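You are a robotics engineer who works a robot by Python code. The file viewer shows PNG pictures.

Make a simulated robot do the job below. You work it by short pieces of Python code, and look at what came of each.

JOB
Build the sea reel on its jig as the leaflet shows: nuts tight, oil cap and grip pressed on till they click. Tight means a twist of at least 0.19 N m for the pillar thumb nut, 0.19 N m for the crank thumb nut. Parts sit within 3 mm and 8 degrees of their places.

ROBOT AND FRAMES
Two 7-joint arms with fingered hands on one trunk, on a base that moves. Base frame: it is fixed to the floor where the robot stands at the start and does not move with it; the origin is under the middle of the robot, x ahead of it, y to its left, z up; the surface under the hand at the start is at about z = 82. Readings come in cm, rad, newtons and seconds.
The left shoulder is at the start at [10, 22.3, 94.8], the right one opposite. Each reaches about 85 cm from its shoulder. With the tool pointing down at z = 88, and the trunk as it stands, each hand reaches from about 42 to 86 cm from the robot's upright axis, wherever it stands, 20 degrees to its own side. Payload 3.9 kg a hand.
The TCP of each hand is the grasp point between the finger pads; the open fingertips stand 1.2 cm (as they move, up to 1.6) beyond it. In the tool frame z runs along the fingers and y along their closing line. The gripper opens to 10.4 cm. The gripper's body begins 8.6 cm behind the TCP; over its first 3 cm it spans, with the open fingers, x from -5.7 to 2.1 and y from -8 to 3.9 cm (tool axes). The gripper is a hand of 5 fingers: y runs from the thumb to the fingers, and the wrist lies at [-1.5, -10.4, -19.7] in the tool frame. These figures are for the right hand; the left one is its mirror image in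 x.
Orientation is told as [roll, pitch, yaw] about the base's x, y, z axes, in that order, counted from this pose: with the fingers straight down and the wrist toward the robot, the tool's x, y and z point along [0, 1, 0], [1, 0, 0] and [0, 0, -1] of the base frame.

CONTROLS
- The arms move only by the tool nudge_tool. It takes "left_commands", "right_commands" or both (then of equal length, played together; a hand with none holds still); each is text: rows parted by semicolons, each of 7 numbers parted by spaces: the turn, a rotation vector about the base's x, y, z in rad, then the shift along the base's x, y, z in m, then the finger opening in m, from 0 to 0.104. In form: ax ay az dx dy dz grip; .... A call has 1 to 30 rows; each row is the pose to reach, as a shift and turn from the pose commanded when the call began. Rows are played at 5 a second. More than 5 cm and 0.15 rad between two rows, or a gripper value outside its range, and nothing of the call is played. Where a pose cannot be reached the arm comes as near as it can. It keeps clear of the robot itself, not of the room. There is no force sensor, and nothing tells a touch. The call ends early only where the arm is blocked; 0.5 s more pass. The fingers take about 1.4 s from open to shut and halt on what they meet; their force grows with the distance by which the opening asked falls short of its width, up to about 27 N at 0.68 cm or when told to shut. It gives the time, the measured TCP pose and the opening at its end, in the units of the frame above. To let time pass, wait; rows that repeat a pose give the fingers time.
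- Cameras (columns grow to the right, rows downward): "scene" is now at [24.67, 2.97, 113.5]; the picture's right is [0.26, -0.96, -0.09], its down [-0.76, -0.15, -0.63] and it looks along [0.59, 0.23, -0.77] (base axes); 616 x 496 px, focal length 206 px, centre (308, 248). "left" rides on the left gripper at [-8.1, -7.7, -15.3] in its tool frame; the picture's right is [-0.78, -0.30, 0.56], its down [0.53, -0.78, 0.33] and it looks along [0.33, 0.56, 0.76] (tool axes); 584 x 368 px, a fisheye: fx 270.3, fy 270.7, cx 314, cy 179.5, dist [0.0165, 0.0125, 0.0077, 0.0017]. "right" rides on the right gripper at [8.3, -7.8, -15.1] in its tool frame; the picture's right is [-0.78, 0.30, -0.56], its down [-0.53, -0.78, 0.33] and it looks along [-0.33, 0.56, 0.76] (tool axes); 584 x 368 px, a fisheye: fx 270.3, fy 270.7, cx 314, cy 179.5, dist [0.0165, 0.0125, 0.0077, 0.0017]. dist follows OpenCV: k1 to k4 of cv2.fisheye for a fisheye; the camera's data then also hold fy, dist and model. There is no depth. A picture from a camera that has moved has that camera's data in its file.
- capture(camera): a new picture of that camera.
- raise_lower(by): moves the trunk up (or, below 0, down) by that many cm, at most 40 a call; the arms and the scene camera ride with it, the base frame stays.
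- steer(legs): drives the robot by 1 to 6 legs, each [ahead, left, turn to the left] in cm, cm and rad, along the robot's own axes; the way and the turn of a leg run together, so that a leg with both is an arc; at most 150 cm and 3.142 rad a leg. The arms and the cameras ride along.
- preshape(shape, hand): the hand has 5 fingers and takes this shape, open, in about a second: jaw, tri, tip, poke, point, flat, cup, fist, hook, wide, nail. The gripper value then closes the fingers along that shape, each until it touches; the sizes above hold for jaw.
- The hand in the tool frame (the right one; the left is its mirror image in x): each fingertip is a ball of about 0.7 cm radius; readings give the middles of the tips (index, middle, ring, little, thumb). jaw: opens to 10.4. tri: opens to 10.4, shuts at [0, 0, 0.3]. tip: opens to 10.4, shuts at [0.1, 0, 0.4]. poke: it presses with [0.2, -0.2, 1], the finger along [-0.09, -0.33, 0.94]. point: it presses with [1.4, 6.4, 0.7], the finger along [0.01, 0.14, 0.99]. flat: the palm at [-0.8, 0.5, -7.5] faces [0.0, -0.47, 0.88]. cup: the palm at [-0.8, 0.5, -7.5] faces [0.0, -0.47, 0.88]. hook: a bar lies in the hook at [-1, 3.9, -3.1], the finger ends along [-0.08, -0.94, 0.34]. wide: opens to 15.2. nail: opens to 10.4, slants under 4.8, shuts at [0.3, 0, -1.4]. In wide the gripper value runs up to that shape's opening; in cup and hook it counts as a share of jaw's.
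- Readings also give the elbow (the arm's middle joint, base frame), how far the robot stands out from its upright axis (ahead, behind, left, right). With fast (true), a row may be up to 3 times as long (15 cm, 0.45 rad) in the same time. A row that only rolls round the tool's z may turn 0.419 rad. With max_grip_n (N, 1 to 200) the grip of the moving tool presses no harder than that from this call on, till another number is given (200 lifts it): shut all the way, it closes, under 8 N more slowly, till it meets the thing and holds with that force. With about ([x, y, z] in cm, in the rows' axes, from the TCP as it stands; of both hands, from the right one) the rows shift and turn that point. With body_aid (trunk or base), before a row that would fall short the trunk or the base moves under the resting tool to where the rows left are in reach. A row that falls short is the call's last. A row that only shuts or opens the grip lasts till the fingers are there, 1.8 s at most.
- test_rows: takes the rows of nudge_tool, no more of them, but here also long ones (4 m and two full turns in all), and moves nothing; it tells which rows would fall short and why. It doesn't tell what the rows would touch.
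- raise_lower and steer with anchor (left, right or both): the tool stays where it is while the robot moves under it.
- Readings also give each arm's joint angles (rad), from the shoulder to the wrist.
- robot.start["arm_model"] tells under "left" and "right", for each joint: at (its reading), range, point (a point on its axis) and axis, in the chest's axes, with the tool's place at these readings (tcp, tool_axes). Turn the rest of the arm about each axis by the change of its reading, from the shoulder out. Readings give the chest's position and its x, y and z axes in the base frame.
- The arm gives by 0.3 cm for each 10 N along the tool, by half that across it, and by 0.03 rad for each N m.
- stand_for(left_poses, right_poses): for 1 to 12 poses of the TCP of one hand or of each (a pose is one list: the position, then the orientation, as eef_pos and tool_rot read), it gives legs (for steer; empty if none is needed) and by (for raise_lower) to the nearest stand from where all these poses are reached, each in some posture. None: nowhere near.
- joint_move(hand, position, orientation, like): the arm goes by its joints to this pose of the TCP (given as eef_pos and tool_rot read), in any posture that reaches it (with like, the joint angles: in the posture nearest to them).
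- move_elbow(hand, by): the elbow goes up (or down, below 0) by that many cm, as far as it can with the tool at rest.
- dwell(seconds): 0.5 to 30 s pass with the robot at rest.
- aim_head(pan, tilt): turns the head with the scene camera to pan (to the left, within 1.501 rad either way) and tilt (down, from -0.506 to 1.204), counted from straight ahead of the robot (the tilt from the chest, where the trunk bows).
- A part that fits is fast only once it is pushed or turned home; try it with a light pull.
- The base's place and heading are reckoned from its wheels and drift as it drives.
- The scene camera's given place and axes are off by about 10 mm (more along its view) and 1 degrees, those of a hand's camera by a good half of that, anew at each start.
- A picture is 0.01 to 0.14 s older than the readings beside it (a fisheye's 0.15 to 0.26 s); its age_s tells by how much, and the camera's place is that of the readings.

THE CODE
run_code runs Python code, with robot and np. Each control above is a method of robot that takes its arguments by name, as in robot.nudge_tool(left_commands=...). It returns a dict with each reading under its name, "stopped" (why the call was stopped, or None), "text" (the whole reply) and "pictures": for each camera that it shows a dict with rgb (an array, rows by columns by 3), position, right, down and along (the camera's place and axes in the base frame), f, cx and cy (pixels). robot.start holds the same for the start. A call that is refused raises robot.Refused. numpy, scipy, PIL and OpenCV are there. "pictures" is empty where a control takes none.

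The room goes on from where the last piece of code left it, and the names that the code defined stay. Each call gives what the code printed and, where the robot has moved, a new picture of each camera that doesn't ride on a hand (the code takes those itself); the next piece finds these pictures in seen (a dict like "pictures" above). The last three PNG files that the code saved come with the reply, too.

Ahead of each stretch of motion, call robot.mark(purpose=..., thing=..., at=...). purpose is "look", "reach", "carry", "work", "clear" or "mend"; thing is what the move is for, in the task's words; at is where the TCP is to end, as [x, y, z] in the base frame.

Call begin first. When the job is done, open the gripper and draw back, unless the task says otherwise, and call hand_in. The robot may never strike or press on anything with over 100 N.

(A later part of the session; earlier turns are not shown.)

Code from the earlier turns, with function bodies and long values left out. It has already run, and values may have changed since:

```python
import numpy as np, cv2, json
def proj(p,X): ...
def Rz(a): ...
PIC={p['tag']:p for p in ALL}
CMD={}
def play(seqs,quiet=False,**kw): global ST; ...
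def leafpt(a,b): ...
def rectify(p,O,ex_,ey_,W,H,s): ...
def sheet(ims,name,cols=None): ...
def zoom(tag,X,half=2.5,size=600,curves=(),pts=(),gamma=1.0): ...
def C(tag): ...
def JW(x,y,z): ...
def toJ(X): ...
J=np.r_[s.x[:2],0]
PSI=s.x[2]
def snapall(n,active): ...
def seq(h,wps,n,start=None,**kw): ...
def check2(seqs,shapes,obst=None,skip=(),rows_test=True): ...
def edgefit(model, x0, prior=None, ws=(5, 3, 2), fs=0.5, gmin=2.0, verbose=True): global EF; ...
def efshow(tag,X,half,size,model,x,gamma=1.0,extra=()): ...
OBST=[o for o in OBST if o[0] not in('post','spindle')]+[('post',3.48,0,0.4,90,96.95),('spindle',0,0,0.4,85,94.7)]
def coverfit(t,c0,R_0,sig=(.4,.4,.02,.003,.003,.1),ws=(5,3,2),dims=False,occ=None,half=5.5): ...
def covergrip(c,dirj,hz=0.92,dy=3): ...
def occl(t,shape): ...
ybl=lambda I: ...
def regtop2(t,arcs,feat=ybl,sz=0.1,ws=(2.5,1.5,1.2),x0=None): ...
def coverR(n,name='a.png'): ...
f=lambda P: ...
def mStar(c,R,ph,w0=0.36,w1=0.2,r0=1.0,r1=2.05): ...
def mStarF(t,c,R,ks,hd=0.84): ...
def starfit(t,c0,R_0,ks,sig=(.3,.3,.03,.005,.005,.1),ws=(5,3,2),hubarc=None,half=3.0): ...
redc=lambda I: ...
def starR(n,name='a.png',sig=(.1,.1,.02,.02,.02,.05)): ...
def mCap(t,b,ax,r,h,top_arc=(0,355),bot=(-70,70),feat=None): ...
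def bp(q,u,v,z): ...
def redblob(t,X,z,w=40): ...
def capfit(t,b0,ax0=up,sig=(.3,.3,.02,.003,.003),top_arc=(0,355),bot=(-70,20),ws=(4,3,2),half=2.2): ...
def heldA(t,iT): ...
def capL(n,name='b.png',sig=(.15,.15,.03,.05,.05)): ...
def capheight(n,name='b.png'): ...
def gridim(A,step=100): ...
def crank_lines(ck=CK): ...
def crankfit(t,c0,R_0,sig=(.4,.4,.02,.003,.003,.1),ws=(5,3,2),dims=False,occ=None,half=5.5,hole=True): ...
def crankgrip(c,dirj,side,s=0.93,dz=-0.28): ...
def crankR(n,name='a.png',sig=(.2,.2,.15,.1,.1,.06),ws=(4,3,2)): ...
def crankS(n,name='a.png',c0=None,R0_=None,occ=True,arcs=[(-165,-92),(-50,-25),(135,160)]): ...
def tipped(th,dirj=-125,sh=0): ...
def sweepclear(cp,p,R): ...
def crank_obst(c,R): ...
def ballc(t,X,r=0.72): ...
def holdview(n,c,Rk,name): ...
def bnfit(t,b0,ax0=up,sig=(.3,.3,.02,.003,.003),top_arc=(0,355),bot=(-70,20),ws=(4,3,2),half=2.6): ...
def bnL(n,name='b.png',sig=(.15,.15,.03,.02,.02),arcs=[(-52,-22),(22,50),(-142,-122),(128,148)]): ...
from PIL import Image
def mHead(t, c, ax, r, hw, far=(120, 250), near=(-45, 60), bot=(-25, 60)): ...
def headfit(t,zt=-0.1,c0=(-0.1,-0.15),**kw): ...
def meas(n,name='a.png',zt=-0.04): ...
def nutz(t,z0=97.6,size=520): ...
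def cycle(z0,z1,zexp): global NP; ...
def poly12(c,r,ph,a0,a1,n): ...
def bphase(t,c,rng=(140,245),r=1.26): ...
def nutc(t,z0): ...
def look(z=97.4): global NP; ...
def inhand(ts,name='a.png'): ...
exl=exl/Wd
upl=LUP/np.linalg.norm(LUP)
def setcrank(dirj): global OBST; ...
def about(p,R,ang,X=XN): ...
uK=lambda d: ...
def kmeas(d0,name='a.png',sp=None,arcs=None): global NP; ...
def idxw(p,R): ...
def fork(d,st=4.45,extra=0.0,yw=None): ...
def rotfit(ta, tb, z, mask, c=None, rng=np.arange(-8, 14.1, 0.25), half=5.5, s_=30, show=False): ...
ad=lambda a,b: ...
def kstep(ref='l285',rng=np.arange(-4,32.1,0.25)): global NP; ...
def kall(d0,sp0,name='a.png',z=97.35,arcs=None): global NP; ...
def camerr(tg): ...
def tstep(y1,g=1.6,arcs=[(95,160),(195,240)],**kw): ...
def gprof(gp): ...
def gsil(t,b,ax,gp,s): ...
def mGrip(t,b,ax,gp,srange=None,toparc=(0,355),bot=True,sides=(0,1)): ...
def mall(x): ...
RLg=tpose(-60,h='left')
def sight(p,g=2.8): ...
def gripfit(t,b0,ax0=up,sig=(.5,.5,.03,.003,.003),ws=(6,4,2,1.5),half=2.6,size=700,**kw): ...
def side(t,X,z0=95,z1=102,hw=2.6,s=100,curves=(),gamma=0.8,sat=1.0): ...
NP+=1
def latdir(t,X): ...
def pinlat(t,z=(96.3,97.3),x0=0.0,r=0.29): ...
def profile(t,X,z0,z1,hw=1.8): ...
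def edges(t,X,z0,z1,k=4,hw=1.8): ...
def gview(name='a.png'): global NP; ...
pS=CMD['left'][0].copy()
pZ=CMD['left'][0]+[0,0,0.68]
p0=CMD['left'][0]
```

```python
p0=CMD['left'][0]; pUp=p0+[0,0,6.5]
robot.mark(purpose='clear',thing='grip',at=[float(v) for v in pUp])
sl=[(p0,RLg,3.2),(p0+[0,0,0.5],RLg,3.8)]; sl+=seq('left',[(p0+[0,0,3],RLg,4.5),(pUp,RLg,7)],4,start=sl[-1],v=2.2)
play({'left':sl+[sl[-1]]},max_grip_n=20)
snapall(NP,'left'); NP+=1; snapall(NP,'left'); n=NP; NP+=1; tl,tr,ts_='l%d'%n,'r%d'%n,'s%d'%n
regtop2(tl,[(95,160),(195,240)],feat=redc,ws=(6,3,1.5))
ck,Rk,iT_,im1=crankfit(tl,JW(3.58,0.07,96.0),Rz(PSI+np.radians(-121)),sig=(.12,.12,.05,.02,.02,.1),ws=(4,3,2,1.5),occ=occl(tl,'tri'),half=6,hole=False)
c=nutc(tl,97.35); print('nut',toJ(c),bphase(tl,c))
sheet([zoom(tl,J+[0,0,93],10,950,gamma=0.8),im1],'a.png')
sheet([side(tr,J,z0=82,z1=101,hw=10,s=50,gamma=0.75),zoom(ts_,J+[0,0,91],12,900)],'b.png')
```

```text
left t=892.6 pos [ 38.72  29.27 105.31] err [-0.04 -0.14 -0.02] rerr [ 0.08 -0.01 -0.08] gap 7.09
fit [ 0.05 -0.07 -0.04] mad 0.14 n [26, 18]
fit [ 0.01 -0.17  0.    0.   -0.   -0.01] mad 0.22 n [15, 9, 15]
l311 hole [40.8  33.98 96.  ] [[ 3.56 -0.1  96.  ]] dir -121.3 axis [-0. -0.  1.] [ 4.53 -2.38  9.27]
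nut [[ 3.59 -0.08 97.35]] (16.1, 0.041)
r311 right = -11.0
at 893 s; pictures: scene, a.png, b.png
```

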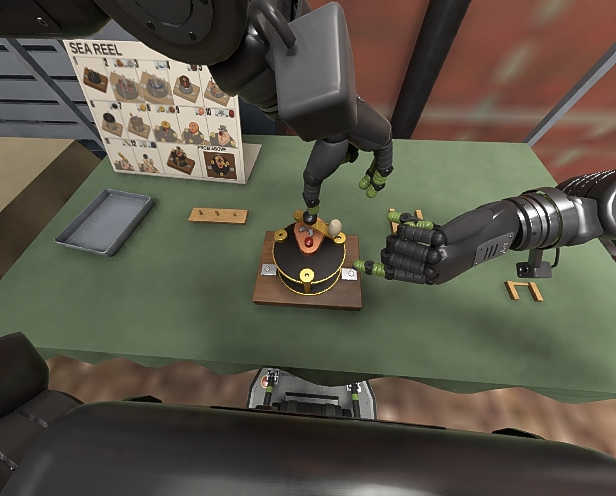

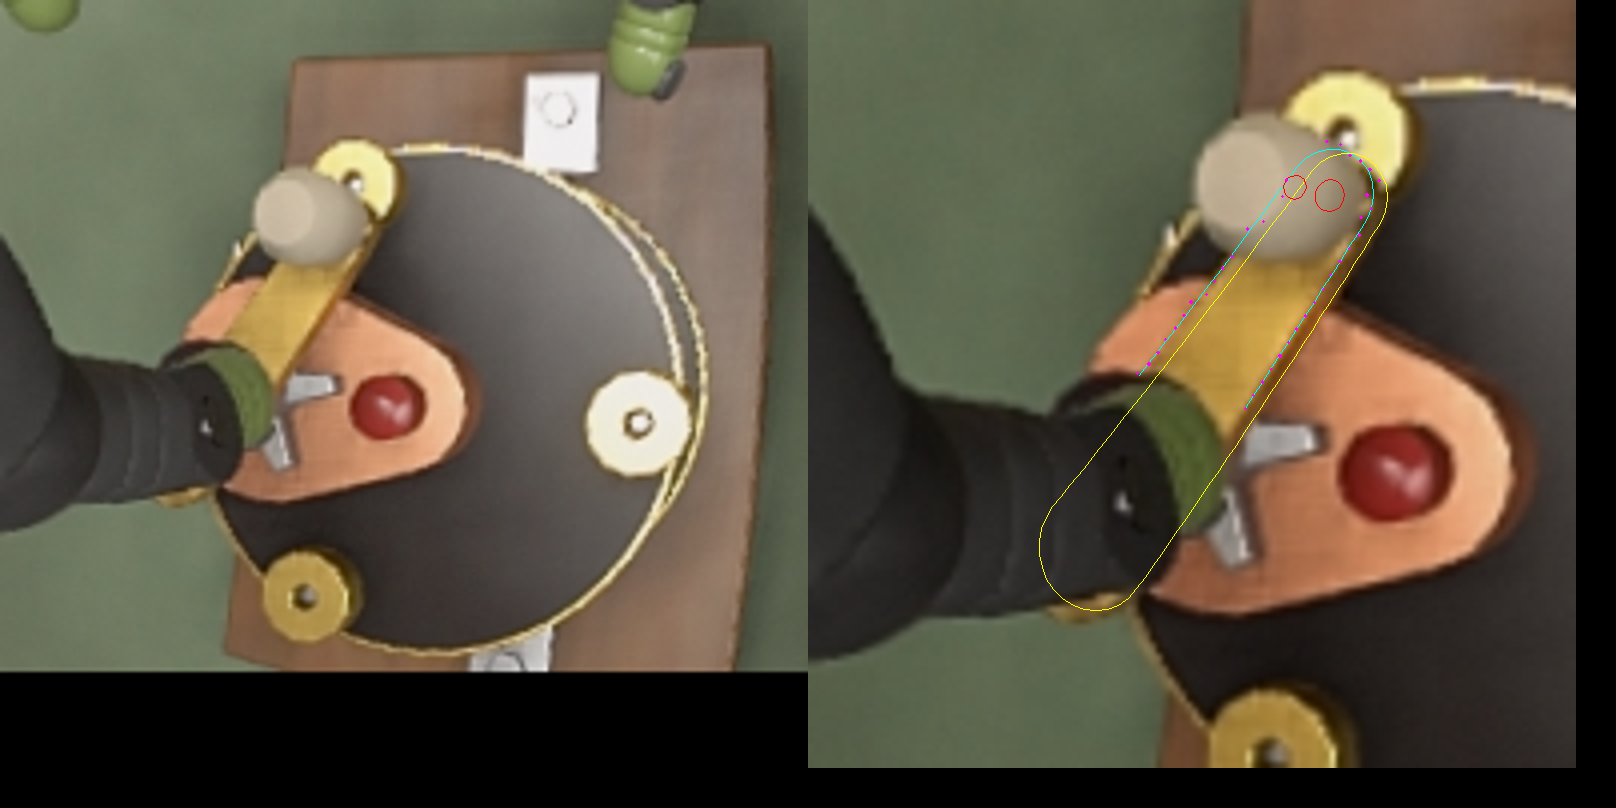

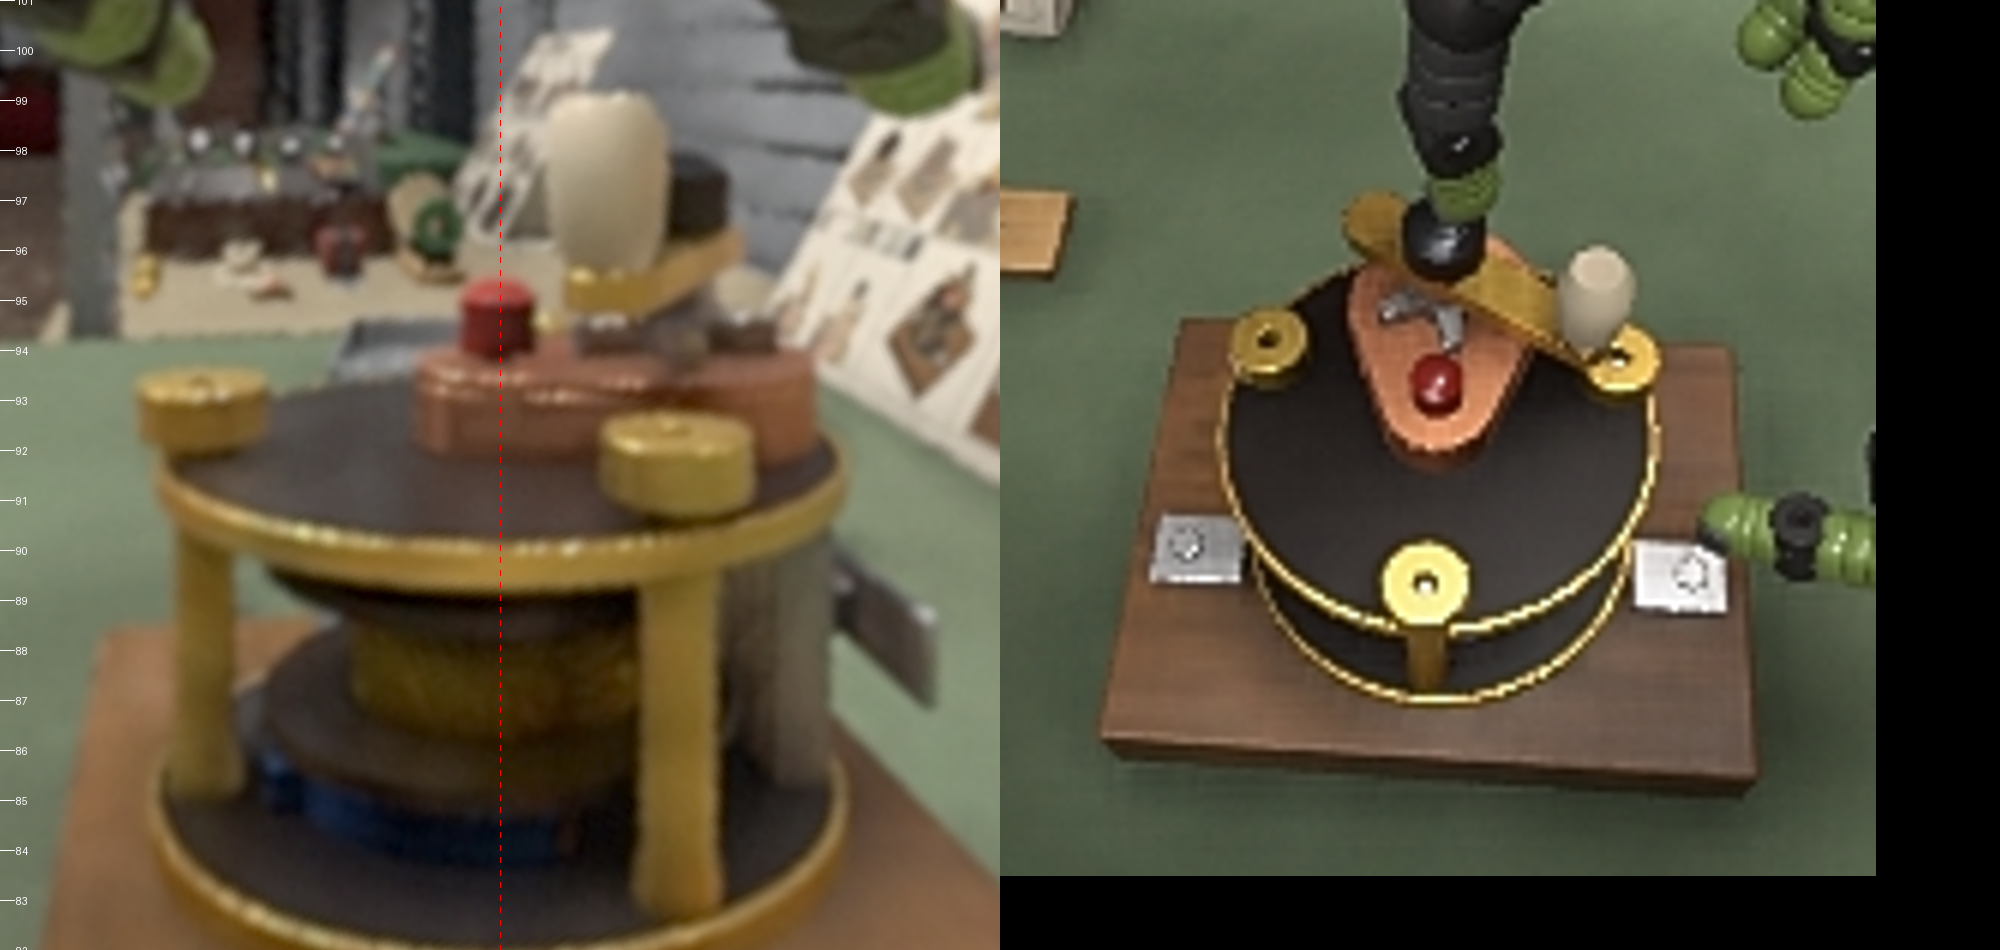

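```python
pl,Rl=CMD['left']; pr,Rr=CMD['right']
pLe=np.array([38,54,107.]); pRe=pr+np.array([1.5,-13,4.0])
sl=seq('left',[(pl+[0,5,2.0],Rl,8.5),(pLe,Rl,10.4)],9,v=3.8); sr=seq('right',[(pRe,Rr,10.4)],len(sl),v=3.8)
OBST=OBST+[('ivory',1.0,-4.25,1.1,96,99.0)]
check2({'left':sl,'right':sr},{'left':('tri',10.4,False),'right':('tip',10.4,False)})
robot.mark(purpose='clear',thing='sea reel',at=[float(v) for v in pLe])
play({'left':sl,'right':sr})
snapall(NP,'left'); NP+=1; snapall(NP,'left'); n=NP; NP+=1; tl,tr,ts_='l%d'%n,'r%d'%n,'s%d'%n
sheet([zoom(tl,J+[0,0,93],10,800,gamma=0.8),zoom(ts_,J+[0,0,92],11,800),side(tr,J,z0=84,z1=101,hw=8.5,s=47,gamma=0.75)],'a.png')
Image.fromarray(PIC[ts_]['rgb']).resize((1232,992),Image.LANCZOS).save('b.png')
```

```text
9 rows {'left': (6.72, 'ivory', 'itip', 0), 'right': (6.79, 'ivory', 'itip', 0), 'both': (5.1, 0)}
every row is in reach
left t=895.6 pos [ 38.1   53.88 106.97] err [ 0.1  -0.12 -0.03] rerr [-0.01 -0.08 -0.08] gap 10.4
right t=895.6 pos [ 38.01  10.23 103.95] err [-0.11  0.09 -0.14] rerr [-0.    0.06 -0.01] gap 9.66
r313 right = -9.0
at 896 s; pictures: scene, b.png
```

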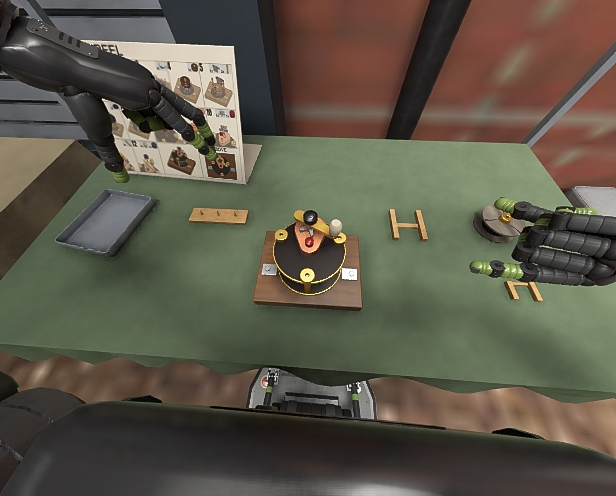

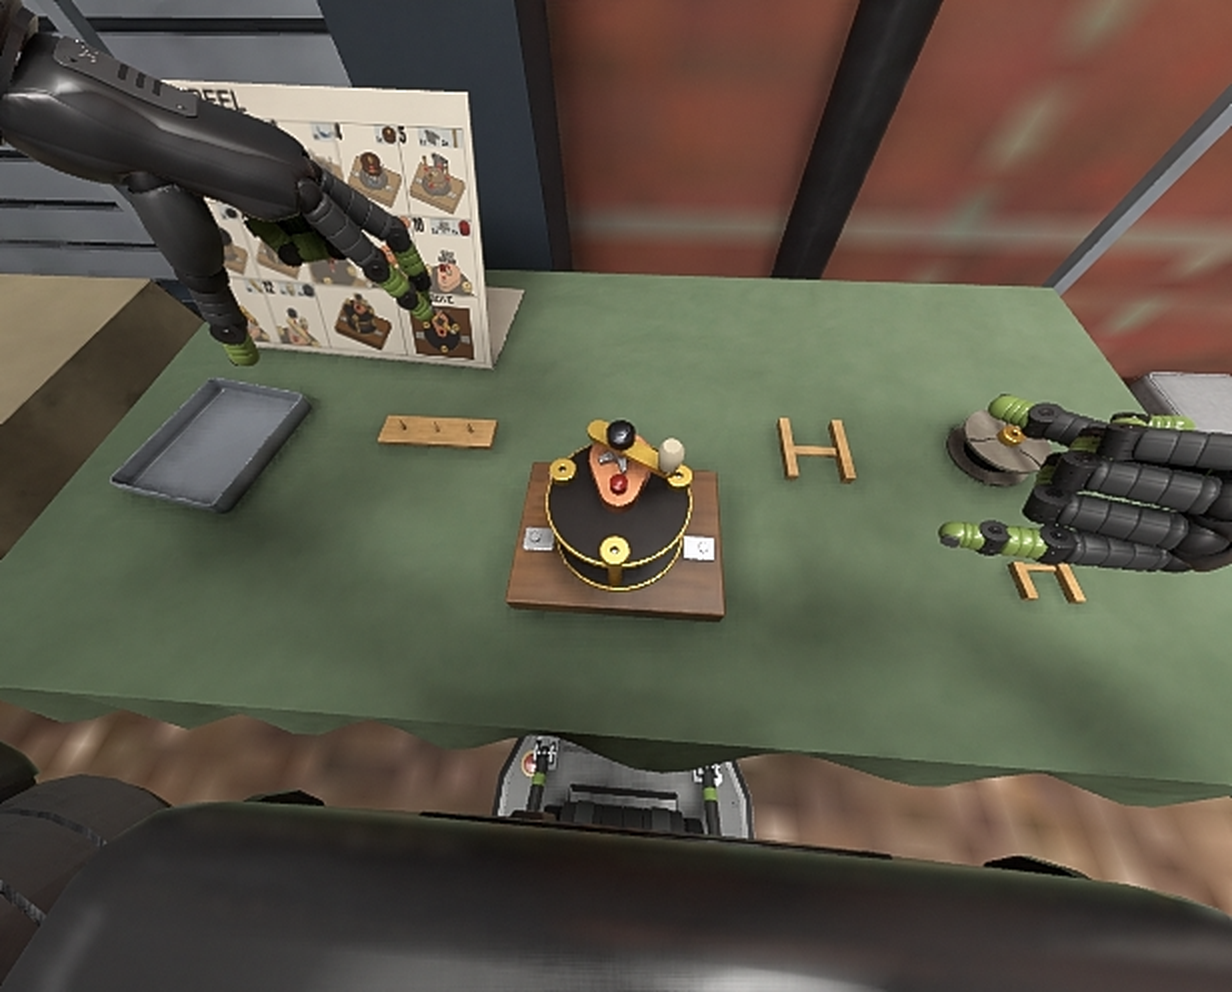

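View /workdir/runs/start0/a.png

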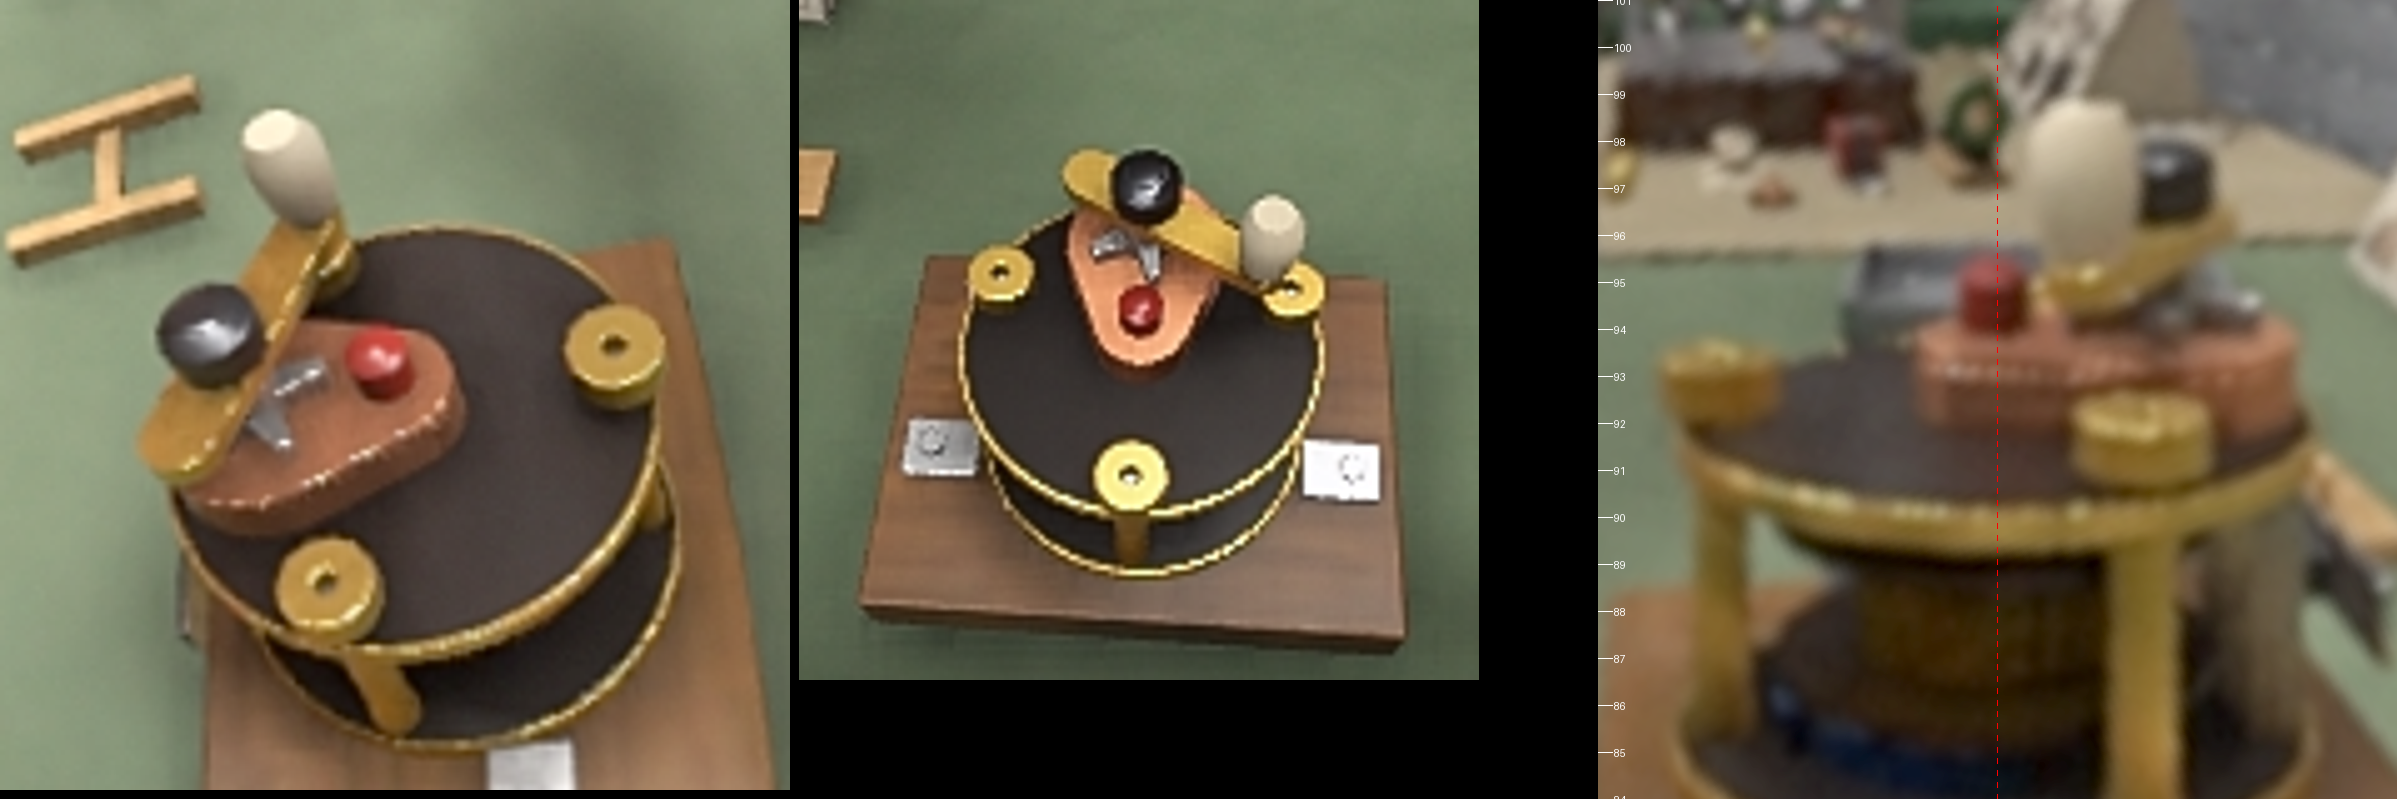

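```python
def starang(t,ks,sp0=-25,c0=None):
    c0=JW(3.55,0.03,94.53) if c0 is None else c0
    m=lambda x:[(t,mStar(c0+np.r_[x[1:3],0],Rz(PSI+np.radians(x[0])),0,r1=2.15,r0=1.25,w0=0.32)[k],None,0) for k in ks]
    x=edgefit(m,[sp0,0,0],prior=lambda x:[(x[0]-sp0)/10,x[1]/.06,x[2]/.06],ws=(2.5,1.5,1.2),gmin=1); return x,efshow(t,c0,3,520,m,x,gamma=0.8)
ims=[]
for t_ in ('l297','l311'):
    x,im=starang(t_,[2,3]); ims.append(im)
sheet(ims,'a.png')
cand=[]
for nm,(a_,b_) in {'10':(0.89,15.0),'11':(0.11,4.5),'12':(0.3,4.0),'top':(0.83,4.5)}.items():
    Xc=leafpt(a_,0)+upl*b_; L=[]
    for t_,p in PIC.items():
        try:
            q=C(t_); d=Xc-q['position']
            if d@q['along']<=0: continue
            uv=proj(q,Xc)[0]; H,W=q['rgb'].shape[:2]
            if not(15<uv[0]<W-15 and 15<uv[1]<H-15): continue
            cs_=abs(d@np.cross(exl,upl))/np.linalg.norm(d); sc=np.linalg.norm(d)*270/q['f']/np.sqrt(cs_)
            if sc>62: continue
            im=rectify(q,Xc-4*exl+4*upl,exl,-upl,8,8,4).astype(float); L.append((round(float(sc),1),t_,round(float((im.min(2)<45).mean()),2)))
        except Exception as e: pass
    L=sorted([l for l in L if l[2]<(0.6 if nm=='top' else 0.08)]); print(nm,L[:5]); cand+=[(l[1],Xc) for l in L[:2]]
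sheet([Image.fromarray(rectify(C(t_),Xc-5.5*exl+5.5*upl,exl,-upl,11,11,48)) for t_,Xc in cand],'b.png',4)
```

```text
fit [-25.11  -0.01  -0.01] mad 0.27 n [16, 15]
fit [-24.3    0.02  -0.02] mad 0.37 n [15, 16]
10 [(23.6, 'l3', 0.02), (28.0, 'l5', 0.03), (28.0, 'l5b', 0.04), (28.0, 'l6', 0.03), (32.4, 'l7', 0.01)]
11 [(37.7, 'l2', 0.03)]
12 [(33.2, 'l2', 0.04), (55.8, 'l300', 0.06)]
top [(24.1, 'l5', 0.45), (24.1, 'l5b', 0.47), (24.1, 'l6', 0.47), (26.9, 'l12', 0.23), (26.9, 'l13', 0.23)]
at 896 s; pictures: a.png
```

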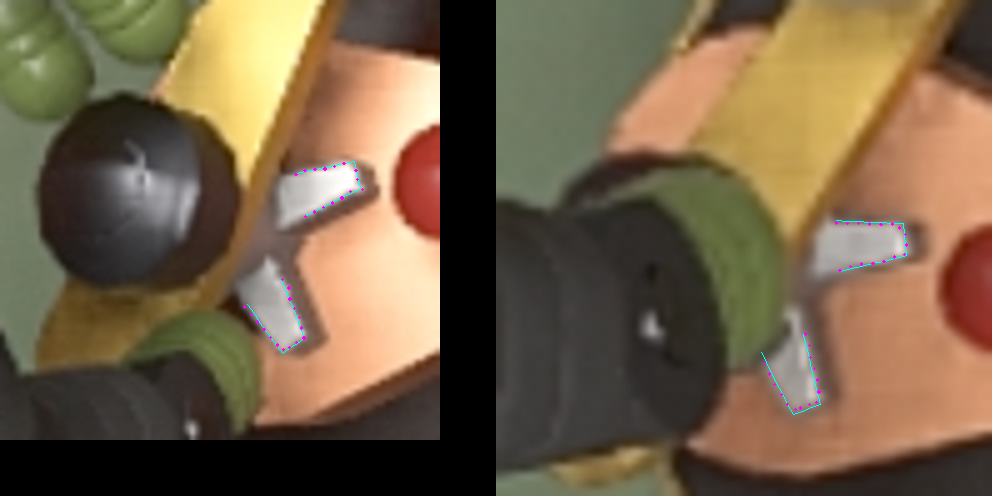

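View /workdir/runs/start0/b.png

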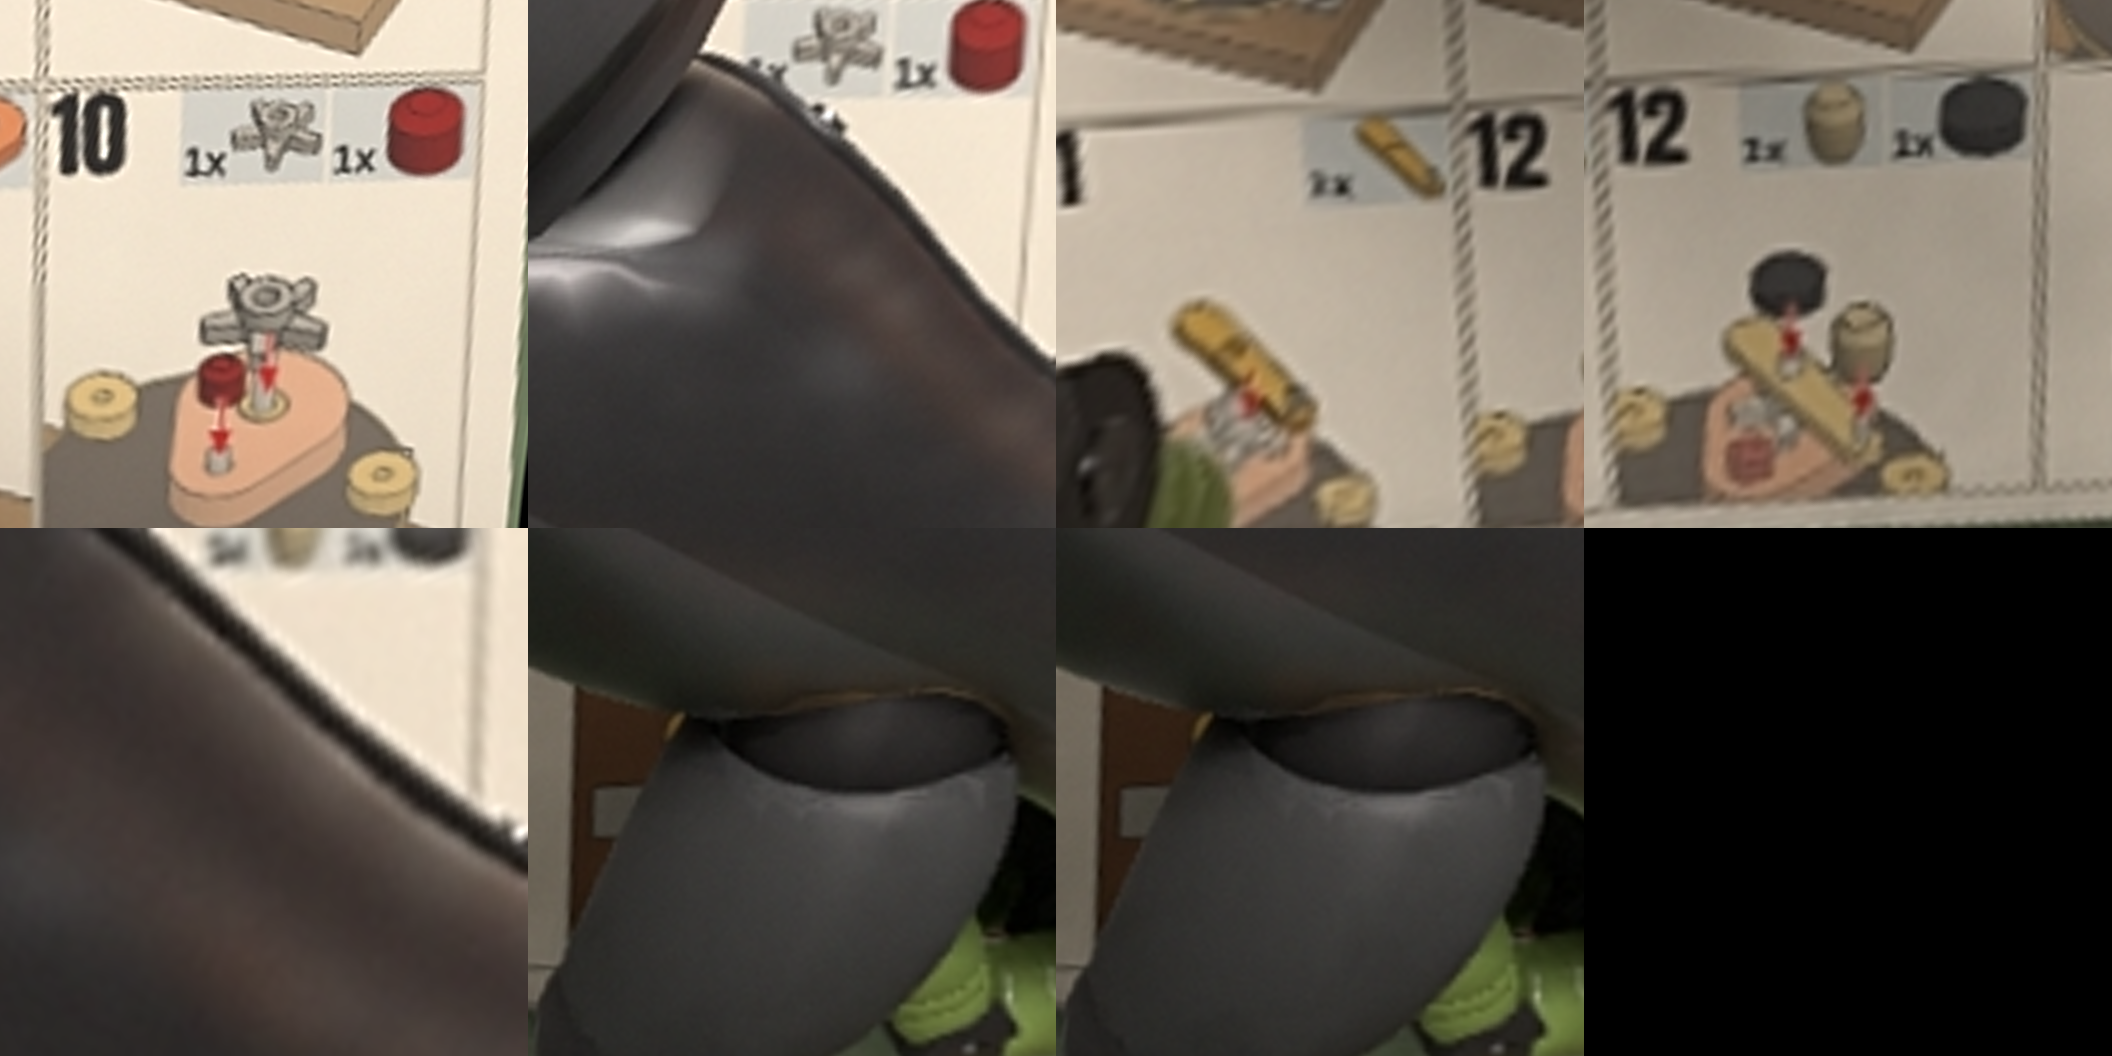

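Request:
hand_in()

```text
Handed in.
```

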